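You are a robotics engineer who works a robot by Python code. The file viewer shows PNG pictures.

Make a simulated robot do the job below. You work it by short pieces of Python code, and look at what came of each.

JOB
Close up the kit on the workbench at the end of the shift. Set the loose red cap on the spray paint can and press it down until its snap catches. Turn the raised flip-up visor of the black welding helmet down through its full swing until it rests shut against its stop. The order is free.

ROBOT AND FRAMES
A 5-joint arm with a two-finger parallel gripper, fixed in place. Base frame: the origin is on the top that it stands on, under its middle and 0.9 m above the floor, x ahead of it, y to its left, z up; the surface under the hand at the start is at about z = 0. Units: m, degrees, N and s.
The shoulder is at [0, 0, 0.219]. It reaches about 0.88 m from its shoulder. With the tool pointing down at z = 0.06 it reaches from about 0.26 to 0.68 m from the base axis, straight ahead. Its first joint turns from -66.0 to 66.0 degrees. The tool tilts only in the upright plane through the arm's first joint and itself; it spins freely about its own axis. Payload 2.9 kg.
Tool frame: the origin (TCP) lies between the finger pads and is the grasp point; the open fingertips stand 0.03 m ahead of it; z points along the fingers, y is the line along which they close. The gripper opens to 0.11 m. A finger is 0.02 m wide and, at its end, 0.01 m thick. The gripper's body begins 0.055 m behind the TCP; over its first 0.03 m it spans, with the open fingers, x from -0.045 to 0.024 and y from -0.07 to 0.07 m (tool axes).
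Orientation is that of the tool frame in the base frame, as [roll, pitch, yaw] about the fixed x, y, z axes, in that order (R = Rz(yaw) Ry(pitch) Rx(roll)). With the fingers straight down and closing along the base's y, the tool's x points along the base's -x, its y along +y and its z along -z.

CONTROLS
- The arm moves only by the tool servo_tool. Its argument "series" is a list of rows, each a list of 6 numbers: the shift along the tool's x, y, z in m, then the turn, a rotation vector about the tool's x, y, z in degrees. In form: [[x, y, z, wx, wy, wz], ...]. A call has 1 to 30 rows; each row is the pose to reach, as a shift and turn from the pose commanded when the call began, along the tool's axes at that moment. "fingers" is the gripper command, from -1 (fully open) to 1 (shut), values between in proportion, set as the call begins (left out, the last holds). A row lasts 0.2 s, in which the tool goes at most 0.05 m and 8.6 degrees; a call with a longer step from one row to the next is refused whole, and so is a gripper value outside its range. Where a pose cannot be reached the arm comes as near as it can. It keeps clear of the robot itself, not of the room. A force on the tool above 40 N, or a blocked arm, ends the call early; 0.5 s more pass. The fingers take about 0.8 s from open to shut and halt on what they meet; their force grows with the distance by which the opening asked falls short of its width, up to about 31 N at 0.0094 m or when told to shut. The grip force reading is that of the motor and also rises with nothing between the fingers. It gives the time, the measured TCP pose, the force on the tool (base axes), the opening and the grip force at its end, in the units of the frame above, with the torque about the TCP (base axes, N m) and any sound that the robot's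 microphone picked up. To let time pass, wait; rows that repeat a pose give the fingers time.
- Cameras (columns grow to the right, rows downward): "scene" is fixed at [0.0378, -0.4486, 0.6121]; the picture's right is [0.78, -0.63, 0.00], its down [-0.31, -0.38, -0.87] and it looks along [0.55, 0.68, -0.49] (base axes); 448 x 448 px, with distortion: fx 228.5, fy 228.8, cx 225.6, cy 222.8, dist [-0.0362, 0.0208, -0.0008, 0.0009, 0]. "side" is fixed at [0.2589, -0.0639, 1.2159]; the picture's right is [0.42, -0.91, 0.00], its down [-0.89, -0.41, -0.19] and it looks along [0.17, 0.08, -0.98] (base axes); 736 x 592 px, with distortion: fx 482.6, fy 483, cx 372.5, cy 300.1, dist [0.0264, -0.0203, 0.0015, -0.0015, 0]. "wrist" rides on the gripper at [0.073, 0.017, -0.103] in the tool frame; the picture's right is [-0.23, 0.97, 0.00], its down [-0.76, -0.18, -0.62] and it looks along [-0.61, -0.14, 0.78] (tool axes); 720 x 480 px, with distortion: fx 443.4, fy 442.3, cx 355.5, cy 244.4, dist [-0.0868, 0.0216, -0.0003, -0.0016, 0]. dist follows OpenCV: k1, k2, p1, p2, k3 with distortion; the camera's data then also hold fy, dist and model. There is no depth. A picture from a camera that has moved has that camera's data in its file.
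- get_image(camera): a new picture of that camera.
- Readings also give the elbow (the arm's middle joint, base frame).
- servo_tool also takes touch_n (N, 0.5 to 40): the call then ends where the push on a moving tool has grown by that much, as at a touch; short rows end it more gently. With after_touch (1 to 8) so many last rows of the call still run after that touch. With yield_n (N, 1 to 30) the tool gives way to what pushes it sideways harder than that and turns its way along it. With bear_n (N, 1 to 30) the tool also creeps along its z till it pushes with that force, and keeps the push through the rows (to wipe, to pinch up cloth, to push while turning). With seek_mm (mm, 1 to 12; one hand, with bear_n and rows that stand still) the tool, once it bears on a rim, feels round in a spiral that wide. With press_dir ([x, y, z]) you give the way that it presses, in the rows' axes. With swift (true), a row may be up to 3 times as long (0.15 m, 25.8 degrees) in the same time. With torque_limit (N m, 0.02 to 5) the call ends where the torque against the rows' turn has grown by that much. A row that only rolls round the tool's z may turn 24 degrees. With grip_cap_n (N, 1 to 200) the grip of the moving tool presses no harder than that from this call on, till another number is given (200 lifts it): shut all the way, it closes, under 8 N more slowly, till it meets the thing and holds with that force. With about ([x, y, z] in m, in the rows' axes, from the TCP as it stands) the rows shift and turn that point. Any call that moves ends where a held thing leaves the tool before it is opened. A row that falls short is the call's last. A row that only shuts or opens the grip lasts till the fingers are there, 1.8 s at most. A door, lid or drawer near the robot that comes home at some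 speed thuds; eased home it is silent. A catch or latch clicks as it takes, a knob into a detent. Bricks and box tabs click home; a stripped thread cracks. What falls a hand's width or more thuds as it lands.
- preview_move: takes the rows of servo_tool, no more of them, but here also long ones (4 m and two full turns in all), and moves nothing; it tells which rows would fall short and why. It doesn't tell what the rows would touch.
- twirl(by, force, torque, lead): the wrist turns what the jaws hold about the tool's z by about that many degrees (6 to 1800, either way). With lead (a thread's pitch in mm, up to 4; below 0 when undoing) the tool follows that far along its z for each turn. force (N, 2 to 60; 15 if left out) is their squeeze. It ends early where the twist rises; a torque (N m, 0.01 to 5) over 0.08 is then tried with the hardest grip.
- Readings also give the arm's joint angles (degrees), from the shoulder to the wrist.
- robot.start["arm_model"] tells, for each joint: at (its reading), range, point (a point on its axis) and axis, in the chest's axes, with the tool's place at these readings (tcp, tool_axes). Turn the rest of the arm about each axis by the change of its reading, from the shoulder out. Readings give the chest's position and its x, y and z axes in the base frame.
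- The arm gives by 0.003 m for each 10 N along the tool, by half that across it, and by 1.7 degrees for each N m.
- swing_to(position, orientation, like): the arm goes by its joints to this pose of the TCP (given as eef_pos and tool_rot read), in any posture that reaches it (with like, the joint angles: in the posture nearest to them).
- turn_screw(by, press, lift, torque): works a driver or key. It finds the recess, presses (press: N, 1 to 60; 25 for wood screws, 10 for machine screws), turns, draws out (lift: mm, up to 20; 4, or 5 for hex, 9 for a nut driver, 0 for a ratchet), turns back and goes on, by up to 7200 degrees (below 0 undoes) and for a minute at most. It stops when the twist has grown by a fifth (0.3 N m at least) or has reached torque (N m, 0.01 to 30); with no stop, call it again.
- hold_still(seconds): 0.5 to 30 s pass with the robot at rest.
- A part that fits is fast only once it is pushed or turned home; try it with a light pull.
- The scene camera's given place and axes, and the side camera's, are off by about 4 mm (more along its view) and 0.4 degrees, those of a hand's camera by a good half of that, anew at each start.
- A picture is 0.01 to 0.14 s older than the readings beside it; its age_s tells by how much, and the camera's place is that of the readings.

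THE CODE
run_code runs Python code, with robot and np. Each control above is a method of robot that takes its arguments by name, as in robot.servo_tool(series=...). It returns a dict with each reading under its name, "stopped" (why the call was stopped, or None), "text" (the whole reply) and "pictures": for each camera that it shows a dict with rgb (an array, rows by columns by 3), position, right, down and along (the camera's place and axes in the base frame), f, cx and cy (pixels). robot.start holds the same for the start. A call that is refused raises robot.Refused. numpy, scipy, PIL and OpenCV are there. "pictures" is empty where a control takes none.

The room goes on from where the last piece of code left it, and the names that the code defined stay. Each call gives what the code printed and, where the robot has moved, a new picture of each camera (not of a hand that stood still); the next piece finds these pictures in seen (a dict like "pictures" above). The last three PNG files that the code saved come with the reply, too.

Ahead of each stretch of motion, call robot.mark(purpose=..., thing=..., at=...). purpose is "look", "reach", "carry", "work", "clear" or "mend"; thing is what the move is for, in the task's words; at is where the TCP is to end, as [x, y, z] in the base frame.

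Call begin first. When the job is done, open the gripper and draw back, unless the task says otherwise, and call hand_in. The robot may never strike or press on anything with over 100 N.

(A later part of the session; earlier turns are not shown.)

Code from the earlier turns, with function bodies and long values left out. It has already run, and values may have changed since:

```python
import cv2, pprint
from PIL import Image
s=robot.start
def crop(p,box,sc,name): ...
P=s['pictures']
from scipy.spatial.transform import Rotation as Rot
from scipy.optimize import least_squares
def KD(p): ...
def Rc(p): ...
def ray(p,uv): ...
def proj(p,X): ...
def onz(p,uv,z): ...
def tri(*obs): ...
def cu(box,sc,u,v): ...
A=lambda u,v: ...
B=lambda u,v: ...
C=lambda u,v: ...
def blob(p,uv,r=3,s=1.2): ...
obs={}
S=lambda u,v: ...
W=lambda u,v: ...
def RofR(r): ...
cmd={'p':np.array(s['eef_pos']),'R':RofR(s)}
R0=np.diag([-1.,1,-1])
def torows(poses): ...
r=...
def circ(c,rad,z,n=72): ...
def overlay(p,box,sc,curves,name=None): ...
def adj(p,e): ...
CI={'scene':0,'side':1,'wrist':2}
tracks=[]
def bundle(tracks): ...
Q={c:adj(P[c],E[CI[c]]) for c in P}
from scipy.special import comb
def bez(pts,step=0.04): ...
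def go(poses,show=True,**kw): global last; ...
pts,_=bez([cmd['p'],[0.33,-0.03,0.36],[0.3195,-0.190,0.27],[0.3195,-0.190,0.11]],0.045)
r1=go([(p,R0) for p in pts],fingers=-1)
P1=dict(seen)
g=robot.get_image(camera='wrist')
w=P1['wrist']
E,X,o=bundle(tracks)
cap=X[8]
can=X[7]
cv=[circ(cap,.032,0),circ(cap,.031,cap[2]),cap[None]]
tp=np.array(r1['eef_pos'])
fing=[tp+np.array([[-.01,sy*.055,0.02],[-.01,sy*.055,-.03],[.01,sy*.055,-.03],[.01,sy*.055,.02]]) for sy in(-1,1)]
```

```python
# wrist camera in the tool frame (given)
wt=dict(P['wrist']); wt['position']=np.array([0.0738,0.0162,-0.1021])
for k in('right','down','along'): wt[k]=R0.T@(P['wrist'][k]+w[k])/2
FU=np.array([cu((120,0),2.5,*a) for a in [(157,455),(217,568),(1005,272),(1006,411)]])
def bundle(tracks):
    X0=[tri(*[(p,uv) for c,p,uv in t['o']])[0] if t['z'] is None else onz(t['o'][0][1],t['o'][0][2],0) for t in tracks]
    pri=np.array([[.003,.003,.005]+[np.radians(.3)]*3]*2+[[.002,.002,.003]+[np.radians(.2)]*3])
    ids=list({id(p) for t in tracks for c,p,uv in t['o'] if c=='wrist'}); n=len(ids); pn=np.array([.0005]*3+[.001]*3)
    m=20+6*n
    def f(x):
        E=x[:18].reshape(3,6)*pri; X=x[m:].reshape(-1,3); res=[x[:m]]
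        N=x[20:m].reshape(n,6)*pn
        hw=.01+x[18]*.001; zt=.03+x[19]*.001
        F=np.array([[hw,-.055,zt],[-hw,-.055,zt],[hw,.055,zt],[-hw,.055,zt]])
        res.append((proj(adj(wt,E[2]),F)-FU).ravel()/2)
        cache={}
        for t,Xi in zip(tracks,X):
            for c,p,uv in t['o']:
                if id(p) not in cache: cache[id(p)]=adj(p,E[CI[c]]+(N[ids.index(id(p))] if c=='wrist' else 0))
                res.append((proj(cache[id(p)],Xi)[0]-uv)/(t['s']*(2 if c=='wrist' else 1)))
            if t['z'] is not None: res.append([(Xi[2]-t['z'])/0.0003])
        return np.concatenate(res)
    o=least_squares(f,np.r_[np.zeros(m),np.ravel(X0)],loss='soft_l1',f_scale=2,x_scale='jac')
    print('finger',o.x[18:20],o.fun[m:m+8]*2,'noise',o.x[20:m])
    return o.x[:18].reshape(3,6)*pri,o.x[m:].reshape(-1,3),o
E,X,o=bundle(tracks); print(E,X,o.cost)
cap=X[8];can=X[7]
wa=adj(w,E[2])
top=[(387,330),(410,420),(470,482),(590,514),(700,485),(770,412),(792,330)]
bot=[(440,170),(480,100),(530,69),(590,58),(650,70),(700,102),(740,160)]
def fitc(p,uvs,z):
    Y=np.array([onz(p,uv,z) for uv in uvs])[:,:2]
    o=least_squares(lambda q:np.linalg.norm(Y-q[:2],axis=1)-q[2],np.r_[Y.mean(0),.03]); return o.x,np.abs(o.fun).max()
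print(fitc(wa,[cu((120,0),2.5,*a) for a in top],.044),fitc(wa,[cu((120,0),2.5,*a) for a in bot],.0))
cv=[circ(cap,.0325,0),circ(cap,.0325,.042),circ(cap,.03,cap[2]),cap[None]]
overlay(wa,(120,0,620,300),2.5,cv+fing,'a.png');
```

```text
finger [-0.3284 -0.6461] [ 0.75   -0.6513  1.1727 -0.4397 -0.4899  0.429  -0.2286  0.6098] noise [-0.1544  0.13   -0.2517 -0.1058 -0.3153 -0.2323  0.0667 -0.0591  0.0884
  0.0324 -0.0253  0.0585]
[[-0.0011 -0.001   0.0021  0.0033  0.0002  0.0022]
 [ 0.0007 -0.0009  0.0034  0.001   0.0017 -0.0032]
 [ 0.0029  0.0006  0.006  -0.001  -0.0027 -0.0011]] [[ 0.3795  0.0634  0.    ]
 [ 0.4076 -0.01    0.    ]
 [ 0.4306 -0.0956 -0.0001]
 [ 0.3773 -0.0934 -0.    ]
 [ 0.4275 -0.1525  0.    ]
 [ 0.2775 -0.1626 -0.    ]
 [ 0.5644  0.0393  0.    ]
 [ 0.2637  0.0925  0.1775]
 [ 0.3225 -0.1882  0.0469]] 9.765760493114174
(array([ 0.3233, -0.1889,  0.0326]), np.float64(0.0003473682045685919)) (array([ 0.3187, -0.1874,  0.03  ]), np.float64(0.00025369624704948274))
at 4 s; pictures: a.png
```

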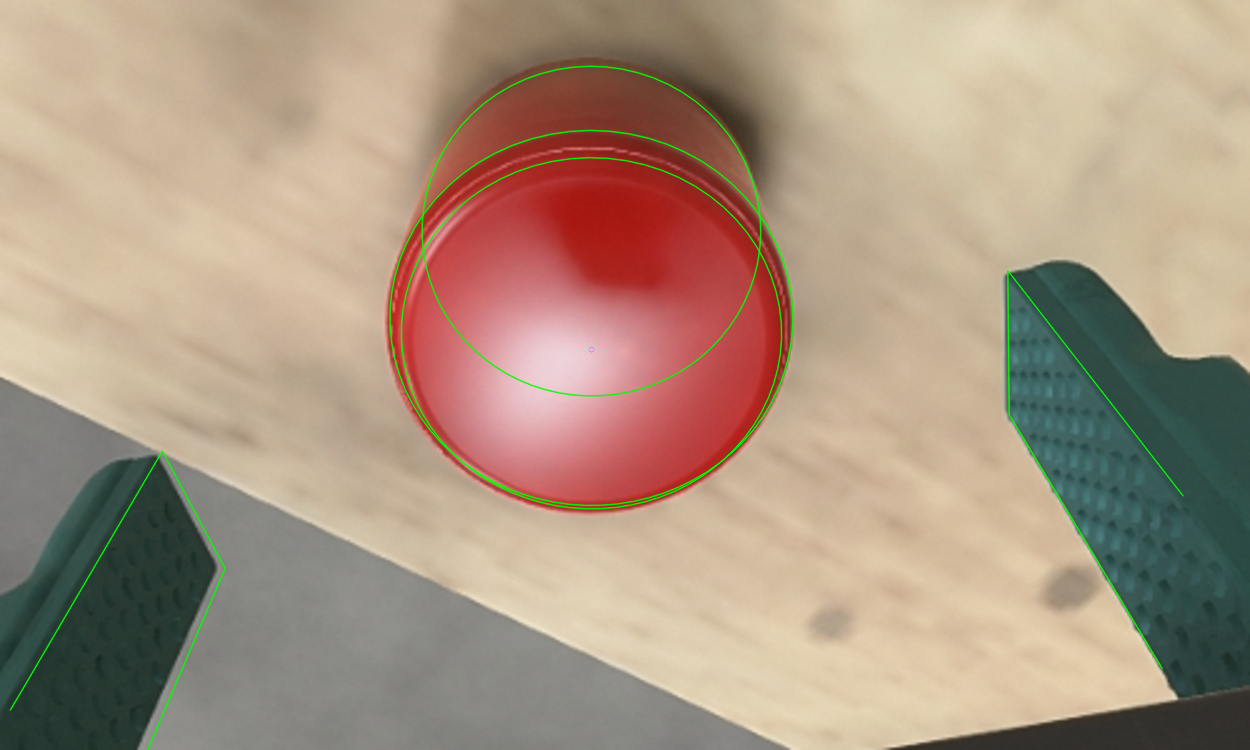

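```python
robot.mark(purpose='reach',thing='red cap',at=[0.3225,-0.1885,0.038])
pts,_=bez([cmd['p'],[0.323,-0.1885,0.085],[0.323,-0.1885,0.038]],0.03)
r=go([(p,R0) for p in pts],fingers=-0.7)
if r['stopped'] is None and np.linalg.norm(np.array(r['eef_pos'][:2])-[0.3222,-0.1885])<0.003:
    w2=robot.get_image(camera='wrist')['pictures']['wrist']
    r2=go([(cmd['p'],R0)],fingers=1)
```

```text
clock: 5.0
eef_pos: [0.3215, -0.19, 0.0371]
tool_rot: [-180.0, -0.1, 180.0]
wrist_force: [0.6, -0.4, -0.3]
ft_torque: [-0.01, -0.01, -0.02]
grip_width: 0.0937
grasp_force: 0.1
joint angles: [30.4, 25.5, 0.0, 123.3, 0.0, 31.3, -30.4]
elbow: [0.1522, -0.0855, 0.5126]
joints allow a turn about the tool's z of: [200.0, -140.0]
chest position: [-0.0002, -0.0002, 0.2189]
chest axes: [[1.0, 0.0, 0.0], [0.0, 1.0, 0.0], [0.0, 0.0, 1.0]]
clock: 6.0
eef_pos: [0.3215, -0.19, 0.0369]
tool_rot: [-180.0, 0.0, 180.0]
wrist_force: [-0.2, 0.4, 0.6]
mean force: [0.13, -0.21, -0.09]
ft_torque: [0.02, 0.02, -0.03]
grip_width: 0.0651
grasp_force: 30.7
joint angles: [30.4, 25.5, 0.0, 123.3, 0.0, 31.3, -30.4]
elbow: [0.1522, -0.0855, 0.5126]
joints allow a turn about the tool's z of: [200.0, -140.0]
chest position: [-0.0002, -0.0002, 0.2189]
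chest axes: [[1.0, 0.0, 0.0], [0.0, 1.0, 0.0], [0.0, 0.0, 1.0]]
at 6 s; pictures: scene, wrist, side
```

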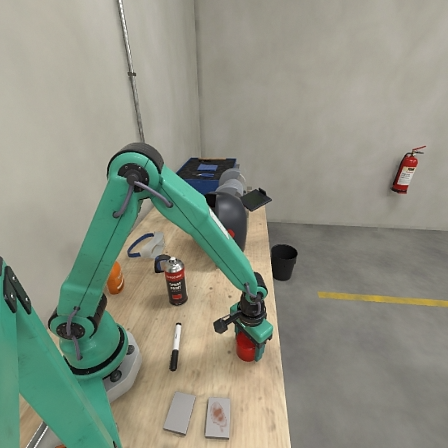

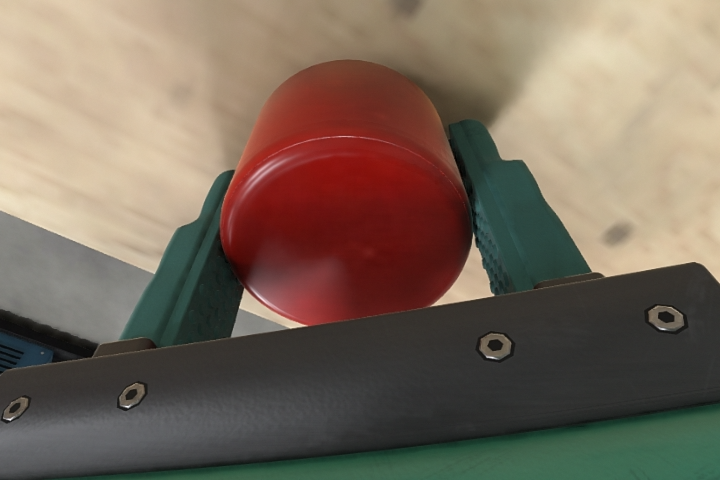

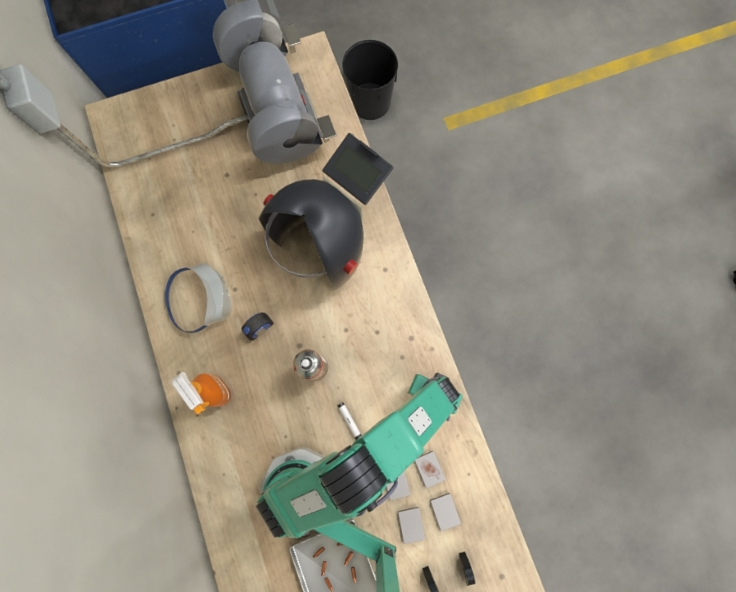

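```python
P2=dict(seen)
robot.mark(purpose='carry',thing='red cap',at=[0.2637,0.0925,0.18])
pts,_=bez([cmd['p'],[0.323,-0.1885,0.2],[0.28,-0.08,0.25],[0.267,0.035,0.245]],0.04)
r3=go([(p,R0) for p in pts]+[(pts[-1],R0)])
```

```text
clock: 8.8
eef_pos: [0.2663, 0.034, 0.2451]
tool_rot: [-180.0, 0.0, 180.0]
wrist_force: [-0.8, 0.2, -0.5]
ft_torque: [-0.02, 0.0, 0.0]
grip_width: 0.0651
grasp_force: 31.5
joint angles: [-7.2, -14.1, 0.0, 127.8, 0.0, 66.3, 7.2]
elbow: [-0.0557, -0.0067, 0.5555]
joints allow a turn about the tool's z of: [160.0, -180.0]
chest position: [-0.0002, -0.0002, 0.2189]
chest axes: [[1.0, 0.0, 0.0], [0.0, 1.0, 0.0], [0.0, 0.0, 1.0]]
at 9 s; pictures: scene, wrist, side
```

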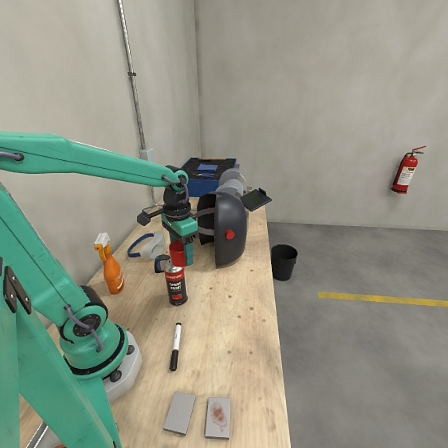

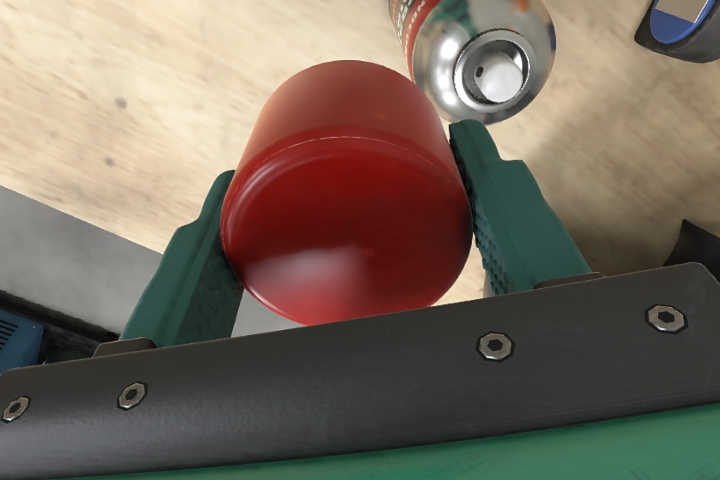

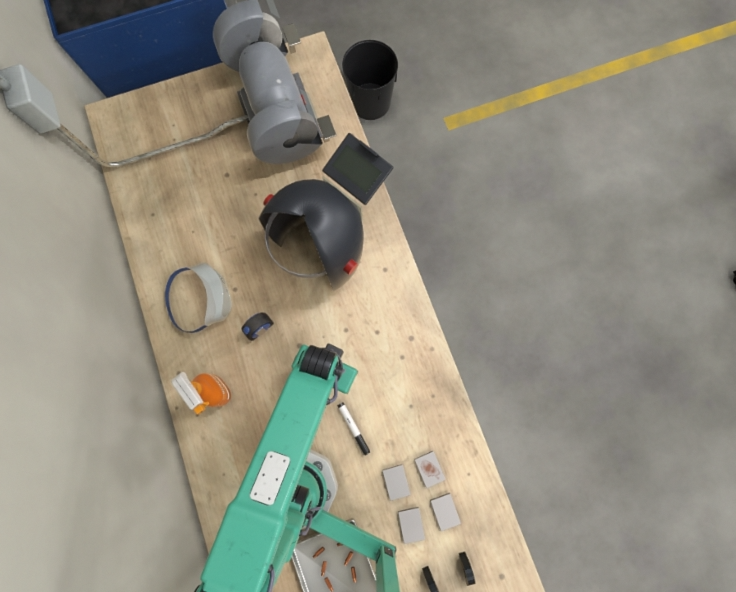

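```python
P3=dict(seen); w3=P3['wrist']; wa=adj(w3,E[2]); tp=np.array(r3['eef_pos'])
print(w3['position']-tp)
cv=[circ(can,.0315,.143),can[None],circ(can,.0315,0)]
overlay(wa,(380,0,580,150),6,cv,'a.png')
cv=[circ(tp,.033,tp[2]-.037),circ(tp,.033,tp[2]+.005),circ(tp,.03,tp[2]+.01)]
overlay(wa,(190,30,510,340),3.5,cv,'b.png');
for i in (0,1,3,2,6):
    print(i,proj(wa,X[i]))
```

```text
[-0.0742  0.0152  0.1019]
0 [[419.0505 154.6077]]
1 [[343.8074 197.8372]]
3 [[246.0425 188.044 ]]
2 [[264.2908 234.0452]]
6 [[420.8312 305.2675]]
at 9 s; pictures: a.png, b.png
```

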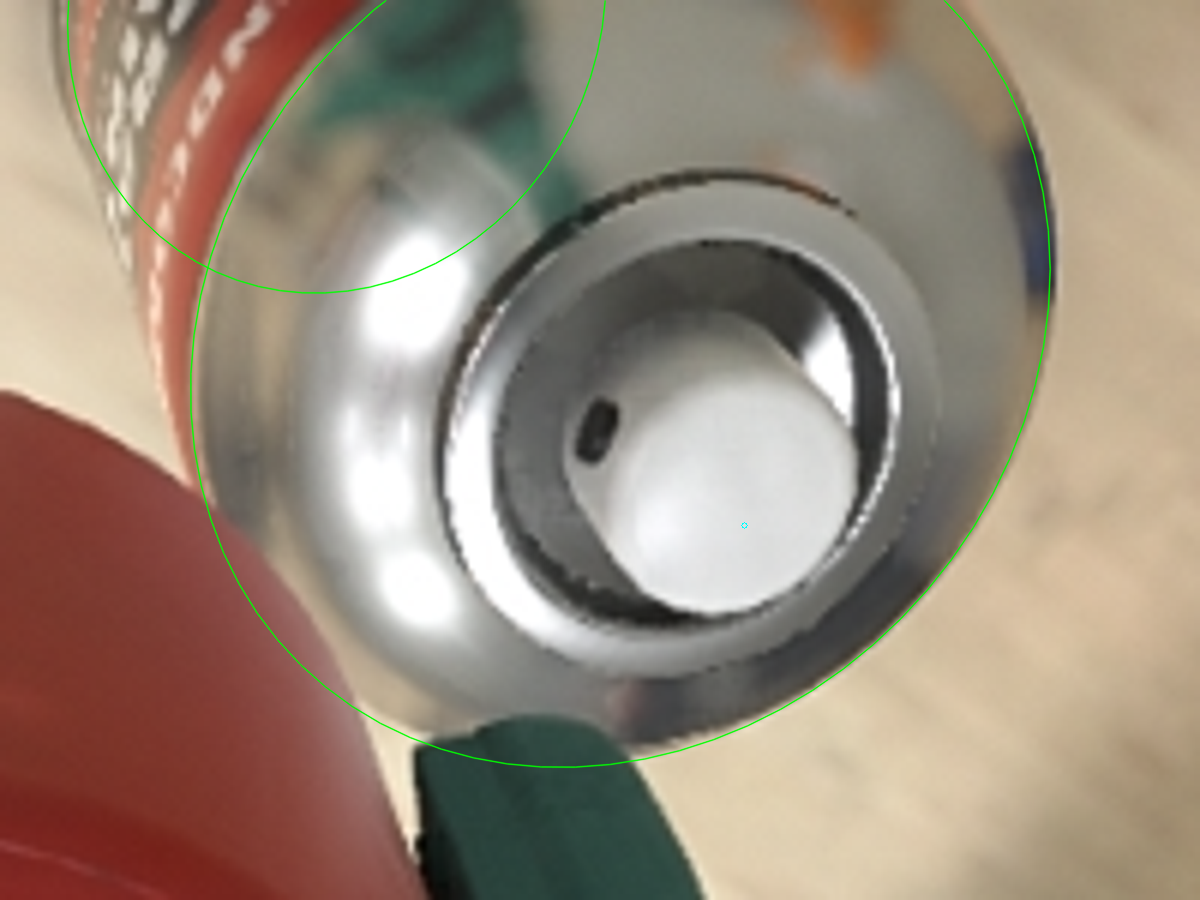

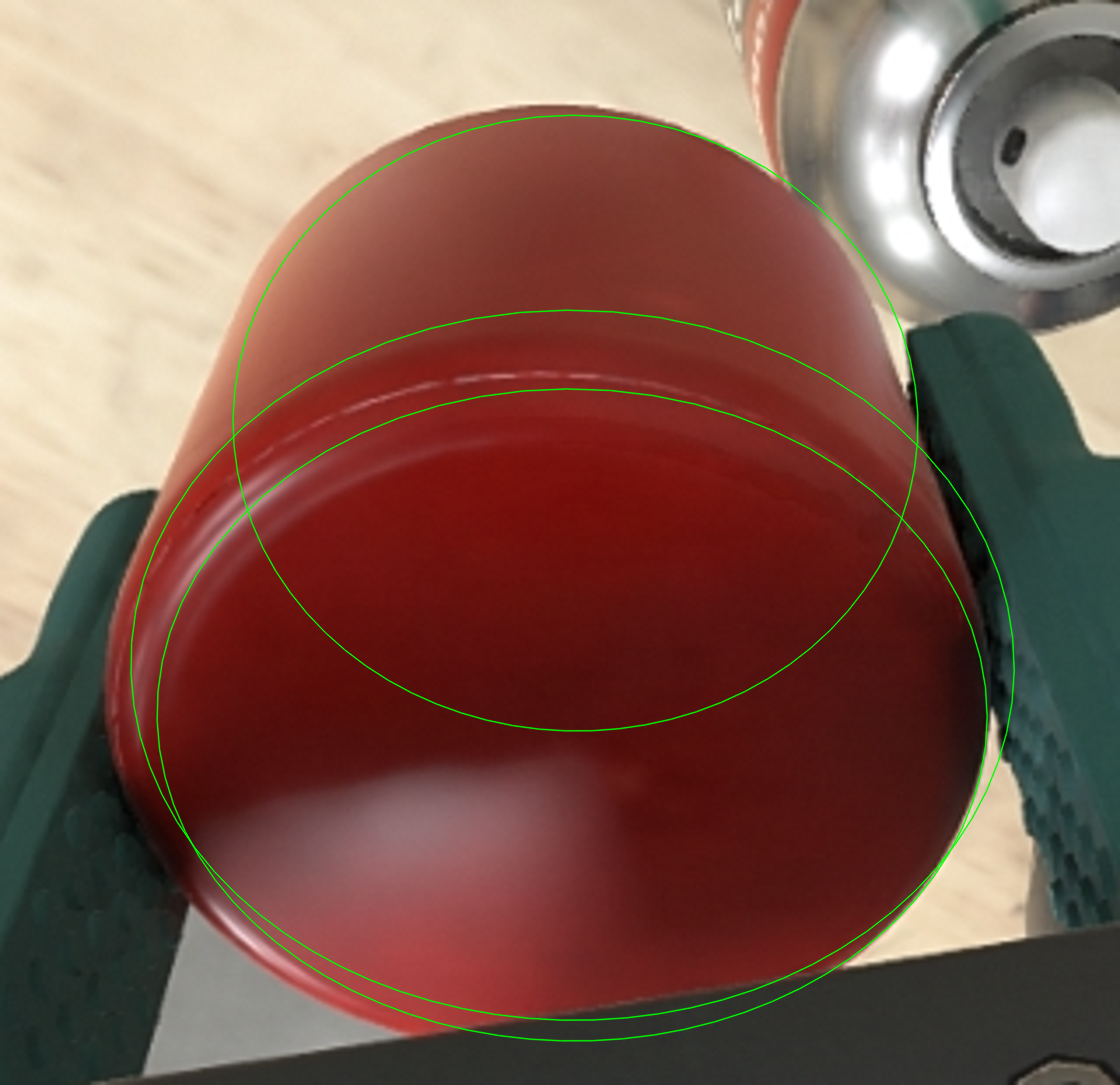

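```python
tracks[7]['o'].append(('wrist',w3,cu((380,0),6,737,503)))
E,X,o=bundle(tracks); print(E,X[7:],o.cost); wa=adj(w3,E[2]); can=X[7]
def fitr(p,uvs,rad,z0):
    def f(q):
        Y=np.array([onz(p,uv,q[2]) for uv in uvs])[:,:2]; return np.linalg.norm(Y-q[:2],axis=1)-rad
    o=least_squares(f,np.r_[onz(p,np.mean(uvs,0),z0)]); return o.x,np.abs(o.fun).max()
sh=[cu((380,0),6,*a) for a in [(368,0),(280,95),(225,200),(198,320),(197,430),(700,742),(850,660),(960,530),(1035,380),(1057,240),(1030,115),(965,5)]]
for z in(.135,.14,.145): print(z,fitc(wa,sh,z))
ring=[cu((380,0),6,*a) for a in [(440,470),(470,340),(560,230),(700,172),(850,210),(935,340),(925,490),(830,610),(660,680),(520,635)]]
for z in(.16,.165,.17): print(z,fitc(wa,ring,z))
cb=[cu((190,30),3.5,*a) for a in [(270,250),(340,175),(440,123),(560,104),(680,130),(780,185),(850,265)]]
ct=[cu((190,30),3.5,*a) for a in [(106,690),(135,810),(200,920),(300,995),(400,1033),(860,963),(940,865),(988,720)]]
print('tp',tp,fitc(wa,cb,tp[2]-.037),fitc(wa,ct,tp[2]+.007))
Y=np.array([onz(wa,uv,tp[2]-.037) for uv in cb])[:,:2]
print(least_squares(lambda q:np.linalg.norm(Y-q,axis=1)-.033,tp[:2]).x, cmd['p'])
```

```text
finger [-0.3312 -0.6565] [ 0.7443 -0.672   1.1539 -0.4574 -0.4921  0.4281 -0.2208  0.6126] noise [-0.1431  0.0271 -0.3219 -0.0553 -0.3229 -0.2363  0.0309  0.3029  0.1005
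 -0.1107 -0.001   0.0369  0.0333 -0.2361  0.0608  0.124  -0.0308  0.0107]
[[-0.0012 -0.0008  0.002   0.0033 -0.      0.0016]
 [ 0.0007 -0.0007  0.0034  0.0009  0.0017 -0.0036]
 [ 0.0029  0.0007  0.006  -0.0006 -0.003  -0.0013]] [[ 0.2631  0.0924  0.1764]
 [ 0.3222 -0.1883  0.0469]] 10.21763456976624
0.135 (array([0.2656, 0.0943, 0.0328]), np.float64(0.0006510502220470615))
0.14 (array([0.264 , 0.0933, 0.0321]), np.float64(0.0006353774578507568))
0.145 (array([0.2623, 0.0923, 0.0313]), np.float64(0.0006197046937868912))
0.16 (array([0.2639, 0.0934, 0.0172]), np.float64(0.00023144374673663565))
0.165 (array([0.262 , 0.0923, 0.0167]), np.float64(0.0002251098034654793))
0.17 (array([0.2602, 0.0911, 0.0163]), np.float64(0.00021877586019695971))
tp [0.2663 0.034  0.2451] (array([0.2642, 0.0327, 0.032 ]), np.float64(0.00015957946608055606)) (array([0.2687, 0.0317, 0.0329]), np.float64(0.0004402206443648929))
[0.2653 0.0324] [0.267 0.035 0.245]
at 9 s; pictures: none, as the robot has not moved
```

```python
T=np.array([0.2640,0.0950])
pts,_=bez([cmd['p'],[*T,0.248],[*T,0.245],[*T,0.200]],0.025)
print(pts)
r4=go([(p,R0) for p in pts]+[(pts[-1],R0)])
w4=robot.get_image(camera='wrist')['pictures']['wrist']; sc4=robot.get_image(camera='scene')['pictures']['scene']
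wa=adj(w4,E[2]); tp=np.array(r4['eef_pos'])
Y=np.array([onz(wa,uv,tp[2]-.037) for uv in cb])[:,:2]
cc=least_squares(lambda q:np.linalg.norm(Y-q,axis=1)-.033,tp[:2]).x; print(cc)
overlay(wa,(230,0,470,150),5,[circ(cc,.0315,.1435),circ(cc,.033,tp[2]-.037)],'a.png')
crop(sc4,(140,220,220,320),9,'b.png')
```

```text
[[0.2666 0.043  0.2454]
 [0.2658 0.0589 0.2458]
 [0.2646 0.0826 0.2432]
 [0.264  0.0944 0.224 ]
 [0.264  0.095  0.208 ]
 [0.264  0.095  0.2   ]]
clock: 10.4
eef_pos: [0.2639, 0.0947, 0.2002]
tool_rot: [-180.0, 0.0, 180.0]
wrist_force: [0.0, -0.6, 0.0]
ft_torque: [0.01, 0.02, 0.0]
grip_width: 0.0651
grasp_force: 30.9
joint angles: [-19.8, -8.6, 0.0, 131.1, 0.0, 57.5, 19.8]
elbow: [-0.0213, -0.0074, 0.5596]
joints allow a turn about the tool's z of: [150.0, -190.0]
chest position: [-0.0002, -0.0002, 0.2189]
chest axes: [[1.0, 0.0, 0.0], [0.0, 1.0, 0.0], [0.0, 0.0, 1.0]]
[0.2646 0.0949]
at 10 s; pictures: scene, wrist, side, a.png, b.png
```

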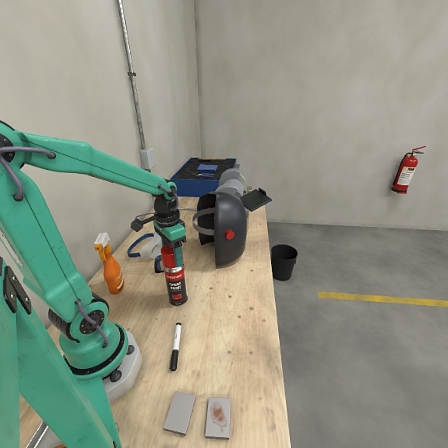

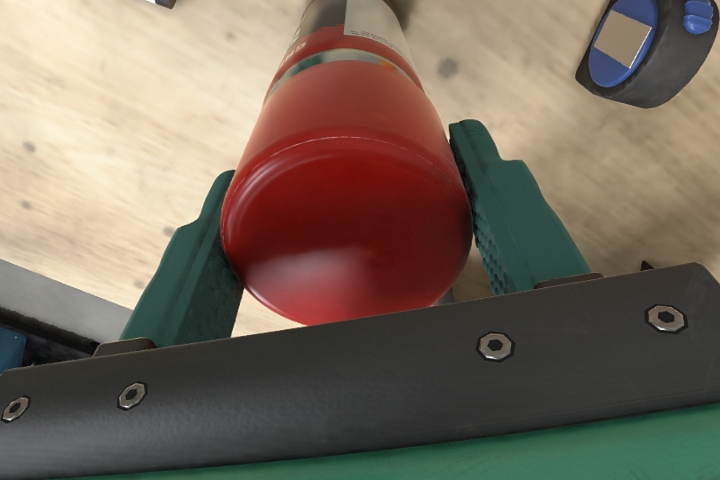

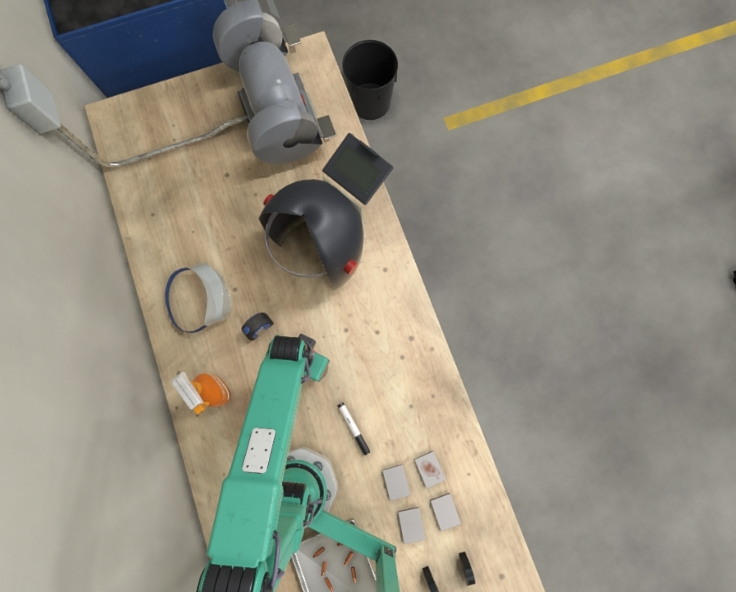

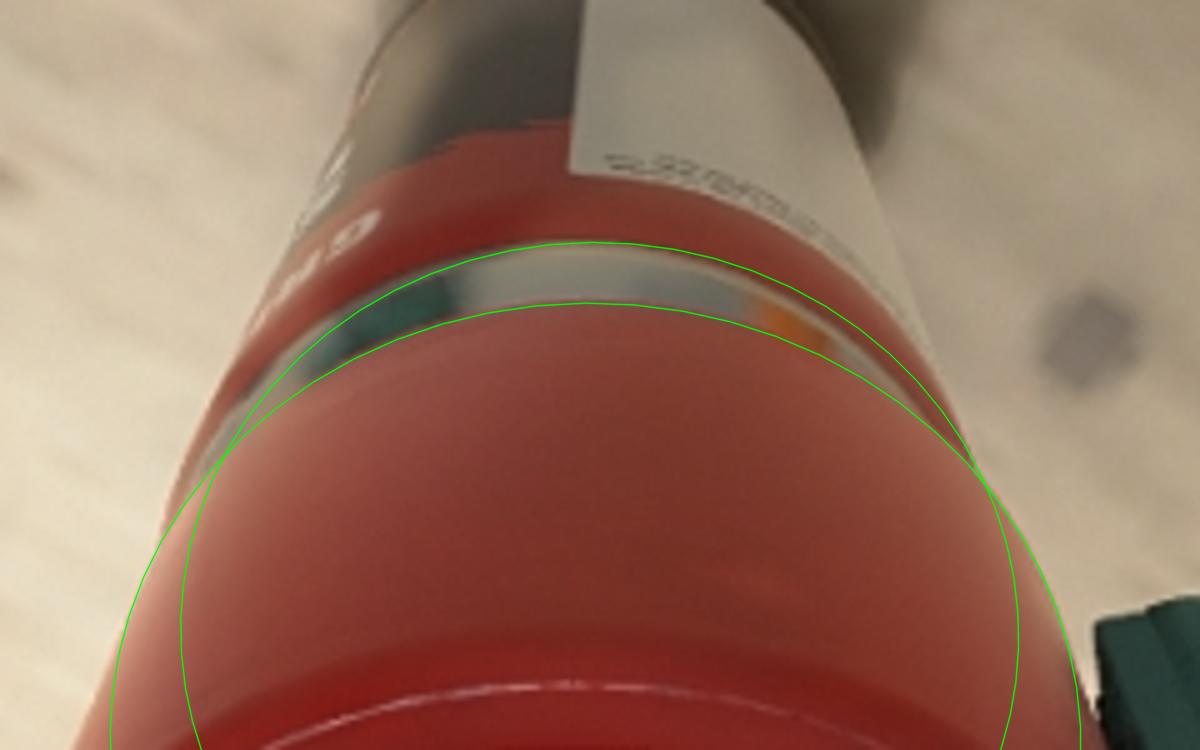

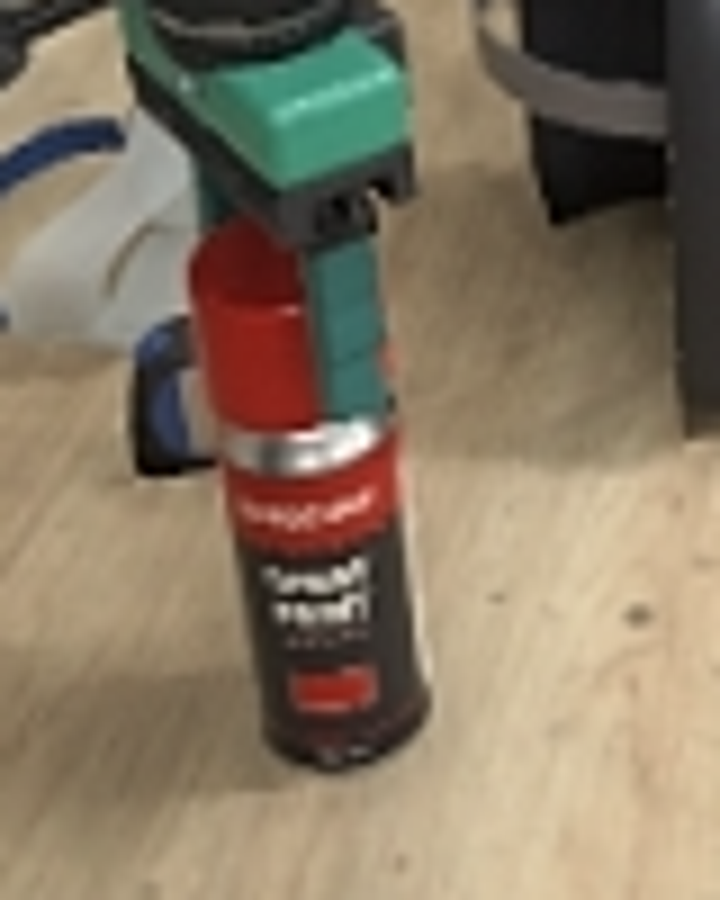

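```python
T=np.array([0.2634,0.0934])
r5=go([([*T,z],R0) for z in (0.196,0.192,0.188,0.185,0.182,0.180,0.178,0.176,0.174,0.172,0.170,0.168)],touch_n=5)
```

```text
clock: 12.2
eef_pos: [0.2631, 0.0933, 0.1852]
tool_rot: [-180.0, 0.0, 180.0]
wrist_force: [-0.4, 0.2, 0.9]
ft_torque: [0.01, -0.01, -0.01]
grip_width: 0.0651
grasp_force: 30.8
joint angles: [-19.5, -7.3, 0.0, 132.8, 0.0, 54.5, 19.5]
elbow: [-0.0121, -0.0064, 0.5604]
joints allow a turn about the tool's z of: [150.0, -190.0]
chest position: [-0.0002, -0.0002, 0.2189]
chest axes: [[1.0, 0.0, 0.0], [0.0, 1.0, 0.0], [0.0, 0.0, 1.0]]
stopped in row 7: the force on the tool changed by as much as was asked; the commanded pose now lies on the row's line, as far along as the tool got
at 12 s; pictures: scene, wrist, side
```

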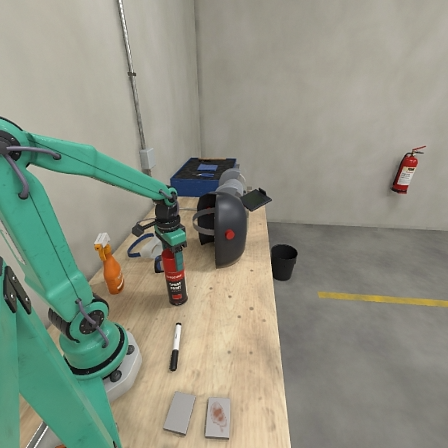

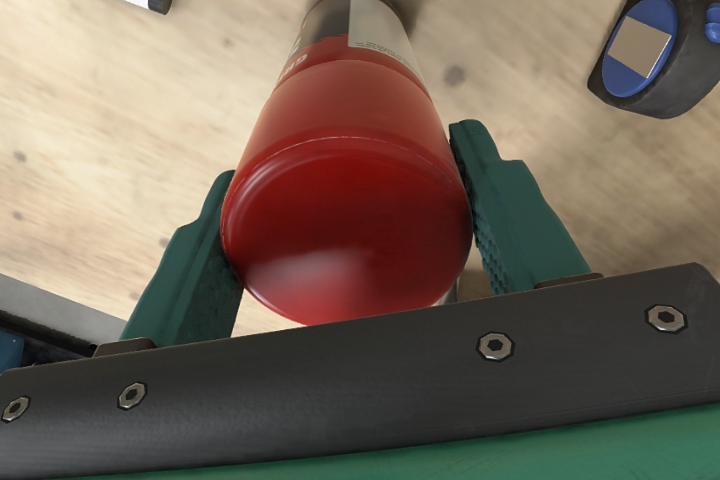

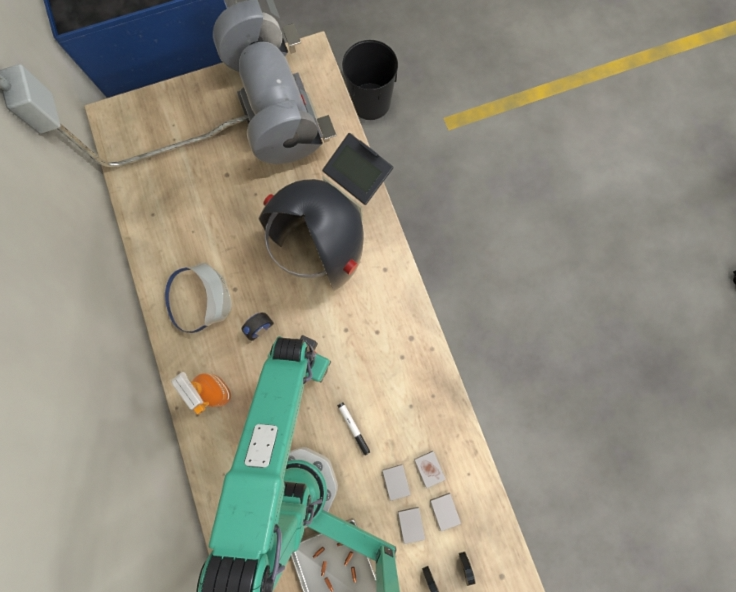

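```python
P5=dict(seen)
wa=adj(P5['wrist'],E[2]); tp=np.array(r5['eef_pos'])
Y=np.array([onz(wa,uv,tp[2]-.037) for uv in cb])[:,:2]
cc=least_squares(lambda q:np.linalg.norm(Y-q,axis=1)-.033,tp[:2]).x; print(cc)
overlay(wa,(230,0,470,150),5,[circ(cc,.0315,.1435),circ(cc,.0315,.0),circ(cc,.0315,.1)],'a.png')
crop(P5['scene'],(140,220,220,320),9,'b.png')
```

```text
[0.2621 0.0928]
at 12 s; pictures: a.png, b.png
```

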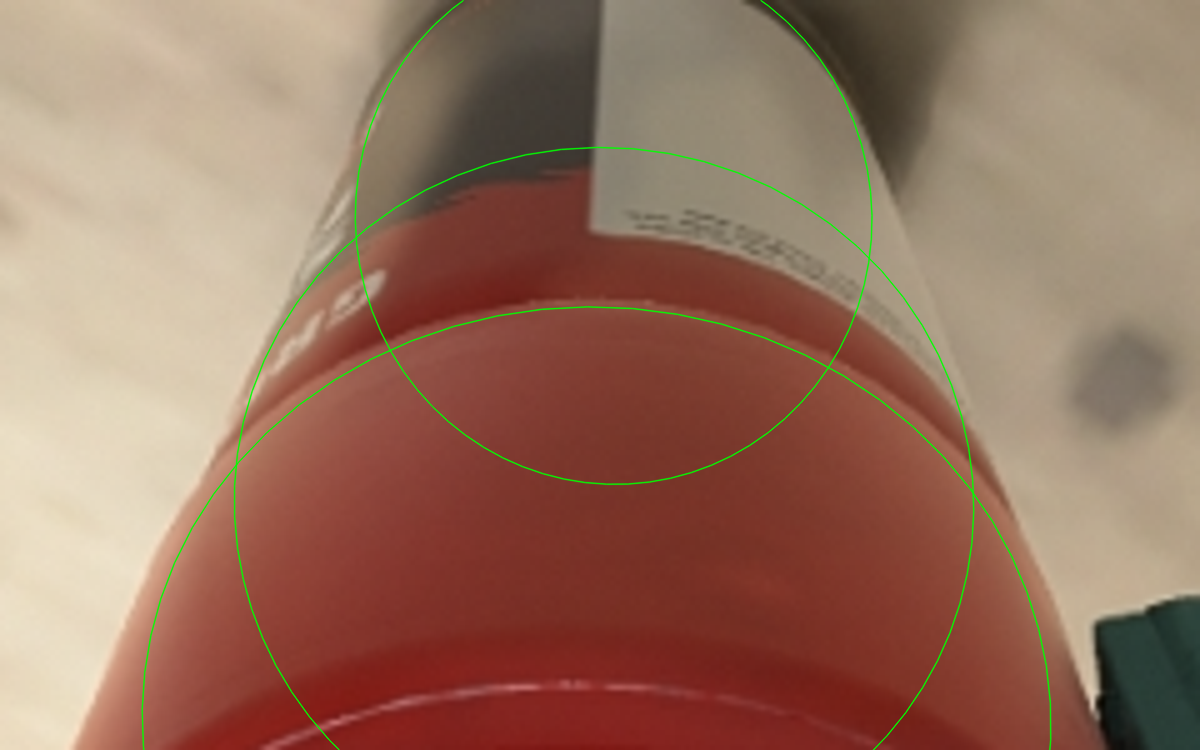

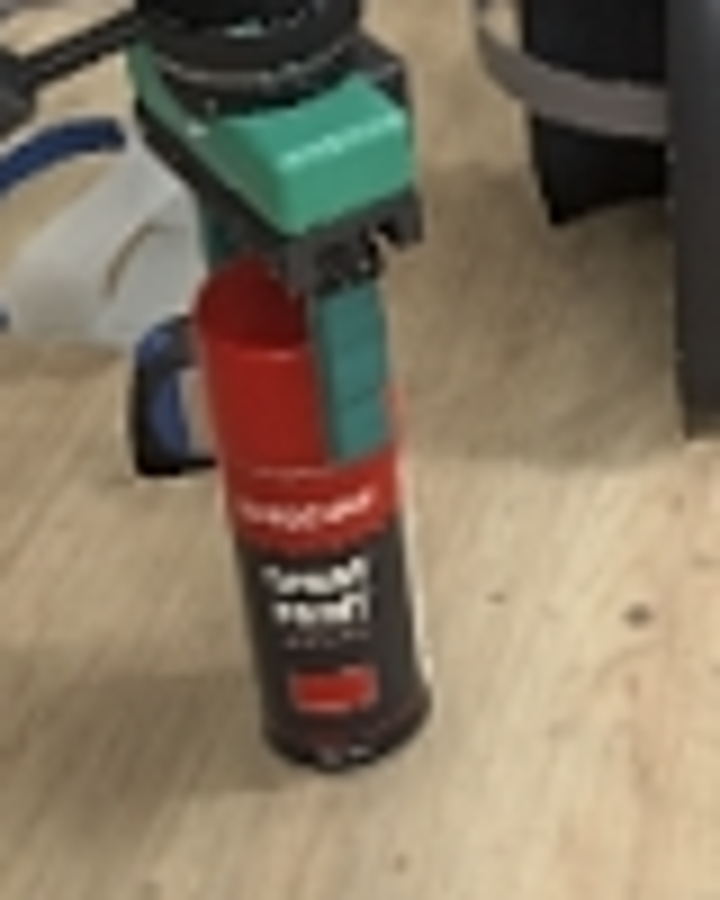

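```python
robot.mark(purpose='work',thing='red cap',at=[0.2631,0.0933,0.180])
p0=cmd['p'].copy(); Rk=cmd['R']
r6=go([(p0-[0,0,0.0012*i],Rk) for i in range(1,14)],touch_n=28)
```

```text
clock: 15.1
eef_pos: [0.2643, 0.0922, 0.1844]
tool_rot: [-180.0, 0.0, 180.0]
wrist_force: [-0.8, 0.0, 0.6]
ft_torque: [-0.02, -0.05, -0.03]
grip_width: 0.0651
grasp_force: 30.8
joint angles: [-19.5, -7.1, 0.0, 132.9, 0.0, 54.2, 19.5]
elbow: [-0.0095, -0.0053, 0.5612]
joints allow a turn about the tool's z of: [150.0, -190.0]
chest position: [-0.0002, -0.0002, 0.2189]
chest axes: [[1.0, 0.0, 0.0], [0.0, 1.0, 0.0], [0.0, 0.0, 1.0]]
heard: snap
stopped in row 12: the force on the tool changed by as much as was asked; the commanded pose now lies on the row's line, as far along as the tool got
at 15 s; pictures: scene, wrist, side
```

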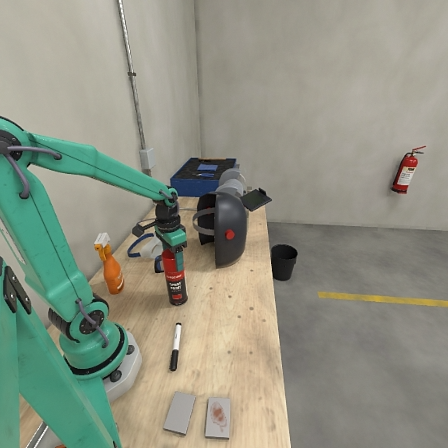

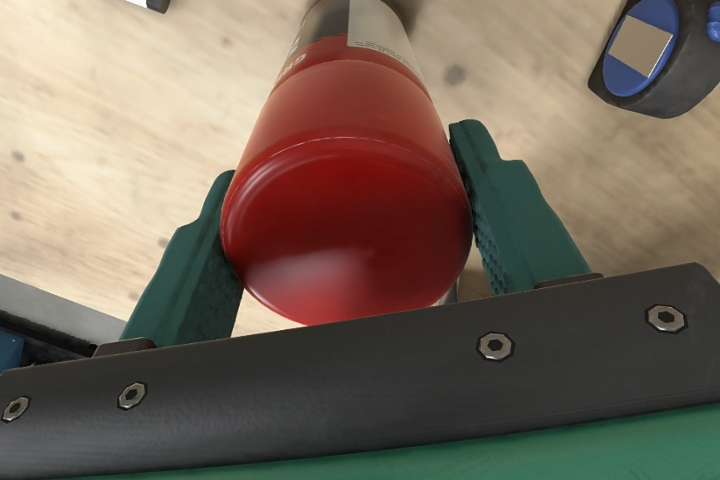

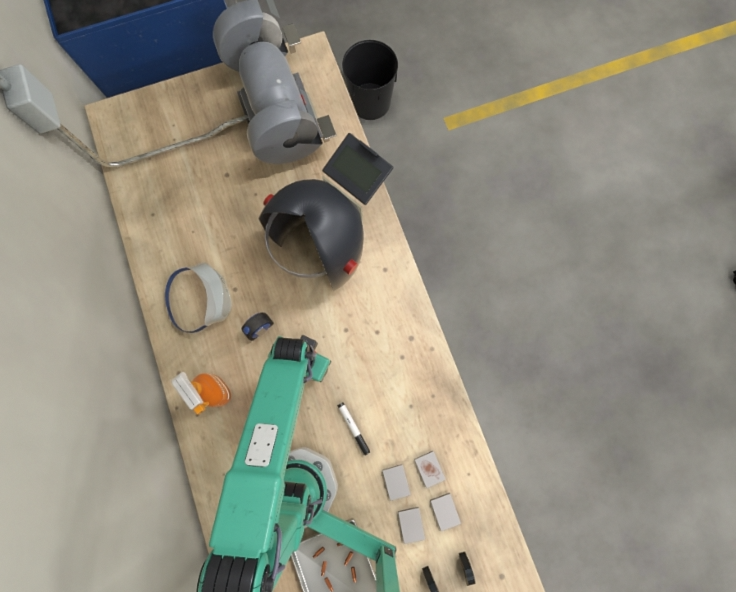

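```python
P6=dict(seen)
p0=cmd['p'].copy(); Rk=cmd['R']
robot.mark(purpose='work',thing='red cap',at=list(map(float,p0+[0,0,.004])))
r7=go([(p0+[0,0,d],Rk) for d in (0.002,0.004,0.004,0.004,0.004)])
w7=robot.get_image(camera='wrist')['pictures']['wrist']
a=overlay(P6['wrist'],(230,0,490,110),4,[]);b=overlay(w7,(230,0,490,110),4,[])
Image.fromarray(np.vstack([a,b])).save('a.png')
```

```text
clock: 16.2
eef_pos: [0.2612, 0.0922, 0.1866]
tool_rot: [-180.0, 0.0, 180.0]
wrist_force: [-0.7, 0.2, -4.9]
mean force: [-0.38, 0.13, -4.07]
ft_torque: [0.0, -0.01, 0.02]
grip_width: 0.0651
grasp_force: 31.7
joint angles: [-19.5, -7.5, 0.0, 132.8, 0.0, 54.8, 19.4]
elbow: [-0.016, -0.0046, 0.5622]
joints allow a turn about the tool's z of: [150.0, -190.0]
chest position: [-0.0002, -0.0002, 0.2189]
chest axes: [[1.0, 0.0, 0.0], [0.0, 1.0, 0.0], [0.0, 0.0, 1.0]]
at 16 s; pictures: scene, wrist, side, a.png
```

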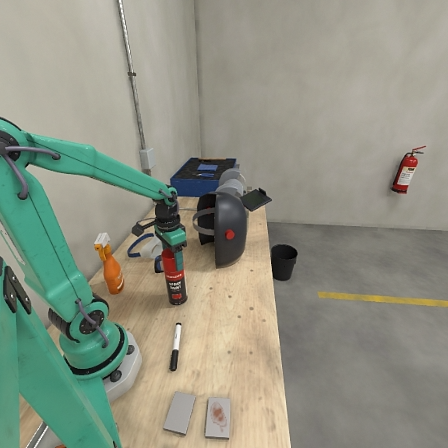

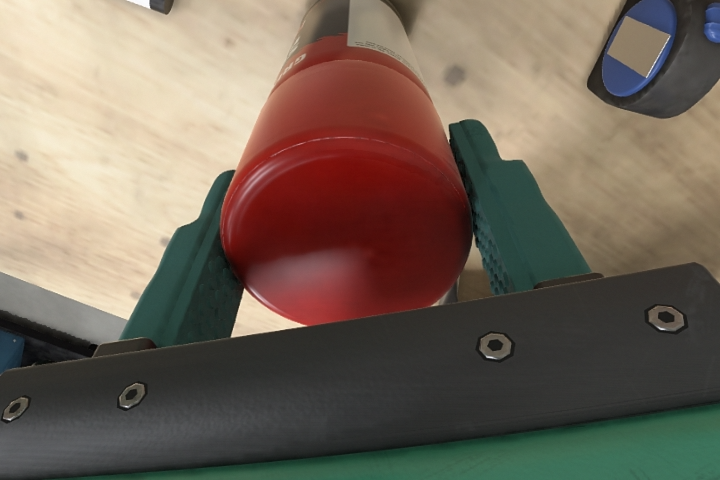

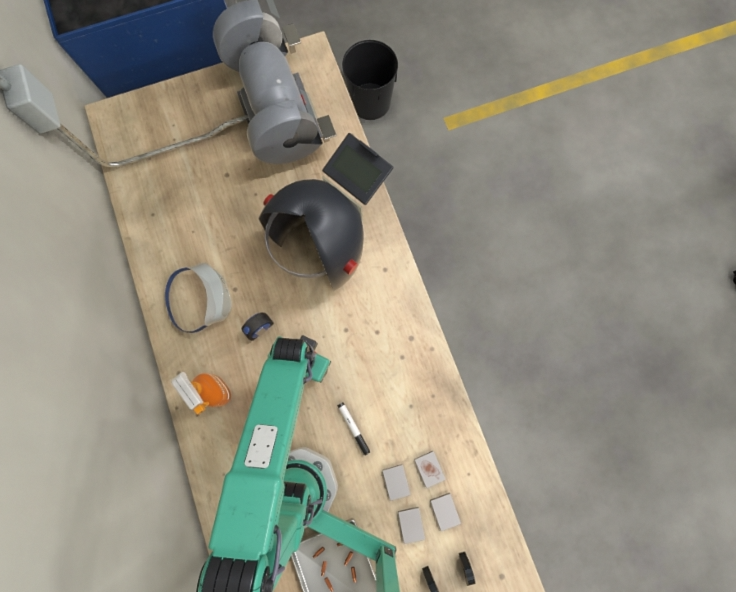

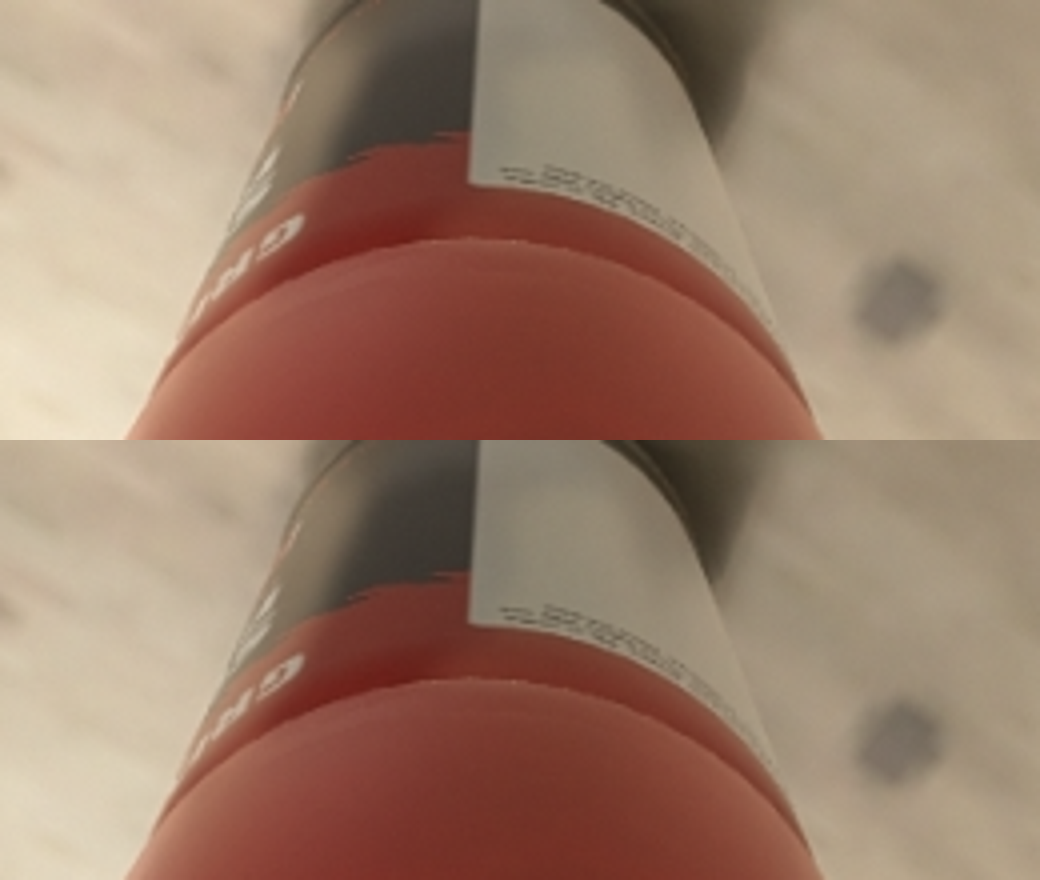

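```python
Q={c:adj(P[c],E[CI[c]]) for c in P}
allp=[P,P1,P2,P3,P5,P6,dict(seen)]
for c in('scene','side'):
    Q[c]['rgb']=np.median([a[c]['rgb'] for a in allp],axis=0).astype(np.uint8)
A=lambda u,v:(Q['scene'],cu((170,160),8,u,v))
B=lambda u,v:(Q['side'],cu((250,120),6,u,v))
print('hinge near',tri(A(650,408),B(694,508)))
print('tip near',tri(A(817,315),B(860,285)))
print('tip far',tri(A(690,231),B(595,77)))
print('tab near',tri(A(768,258),B(765,212)))
print('tab far',tri(A(715,224),B(660,130)))
print('knob near',tri(A(480,600),B(620,893)))
print('helmet apex',tri(A(372,275),B(325,570)))
print('helmet bottom near',tri(A(370,868),B(503,1020)))
print('helmet bottom far',tri(A(250,680),B(187,760)))
def gam(p,g=.6):
    q=dict(p);q['rgb']=(255*(p['rgb']/255.)**g).astype(np.uint8);return q
crop(gam(Q['scene']),(225,175,285,235),16,'a.png')
crop(gam(Q['side']),(305,105,405,225),9,'b.png')
```

```text
hinge near (array([0.6257, 0.121 , 0.2156]), [0.0003, 0.0003])
tip near (array([0.7156, 0.0964, 0.249 ]), [0.0002, 0.0002])
tip far (array([0.7477, 0.2166, 0.2509]), [0.0001, 0.0001])
tab near (array([0.7186, 0.1349, 0.2669]), [0.0008, 0.0008])
tab far (array([0.7295, 0.1817, 0.2693]), [0.0, 0.0])
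knob near (array([0.4923, 0.0904, 0.1719]), [0.0012, 0.0012])
helmet apex (array([0.5271, 0.2132, 0.2821]), [0.0017, 0.0017])
helmet bottom near (array([0.4589, 0.1362, 0.0032]), [0.0005, 0.0005])
helmet bottom far (array([0.5037, 0.3105, 0.0057]), [0.0016, 0.0016])
at 16 s; pictures: a.png, b.png
```

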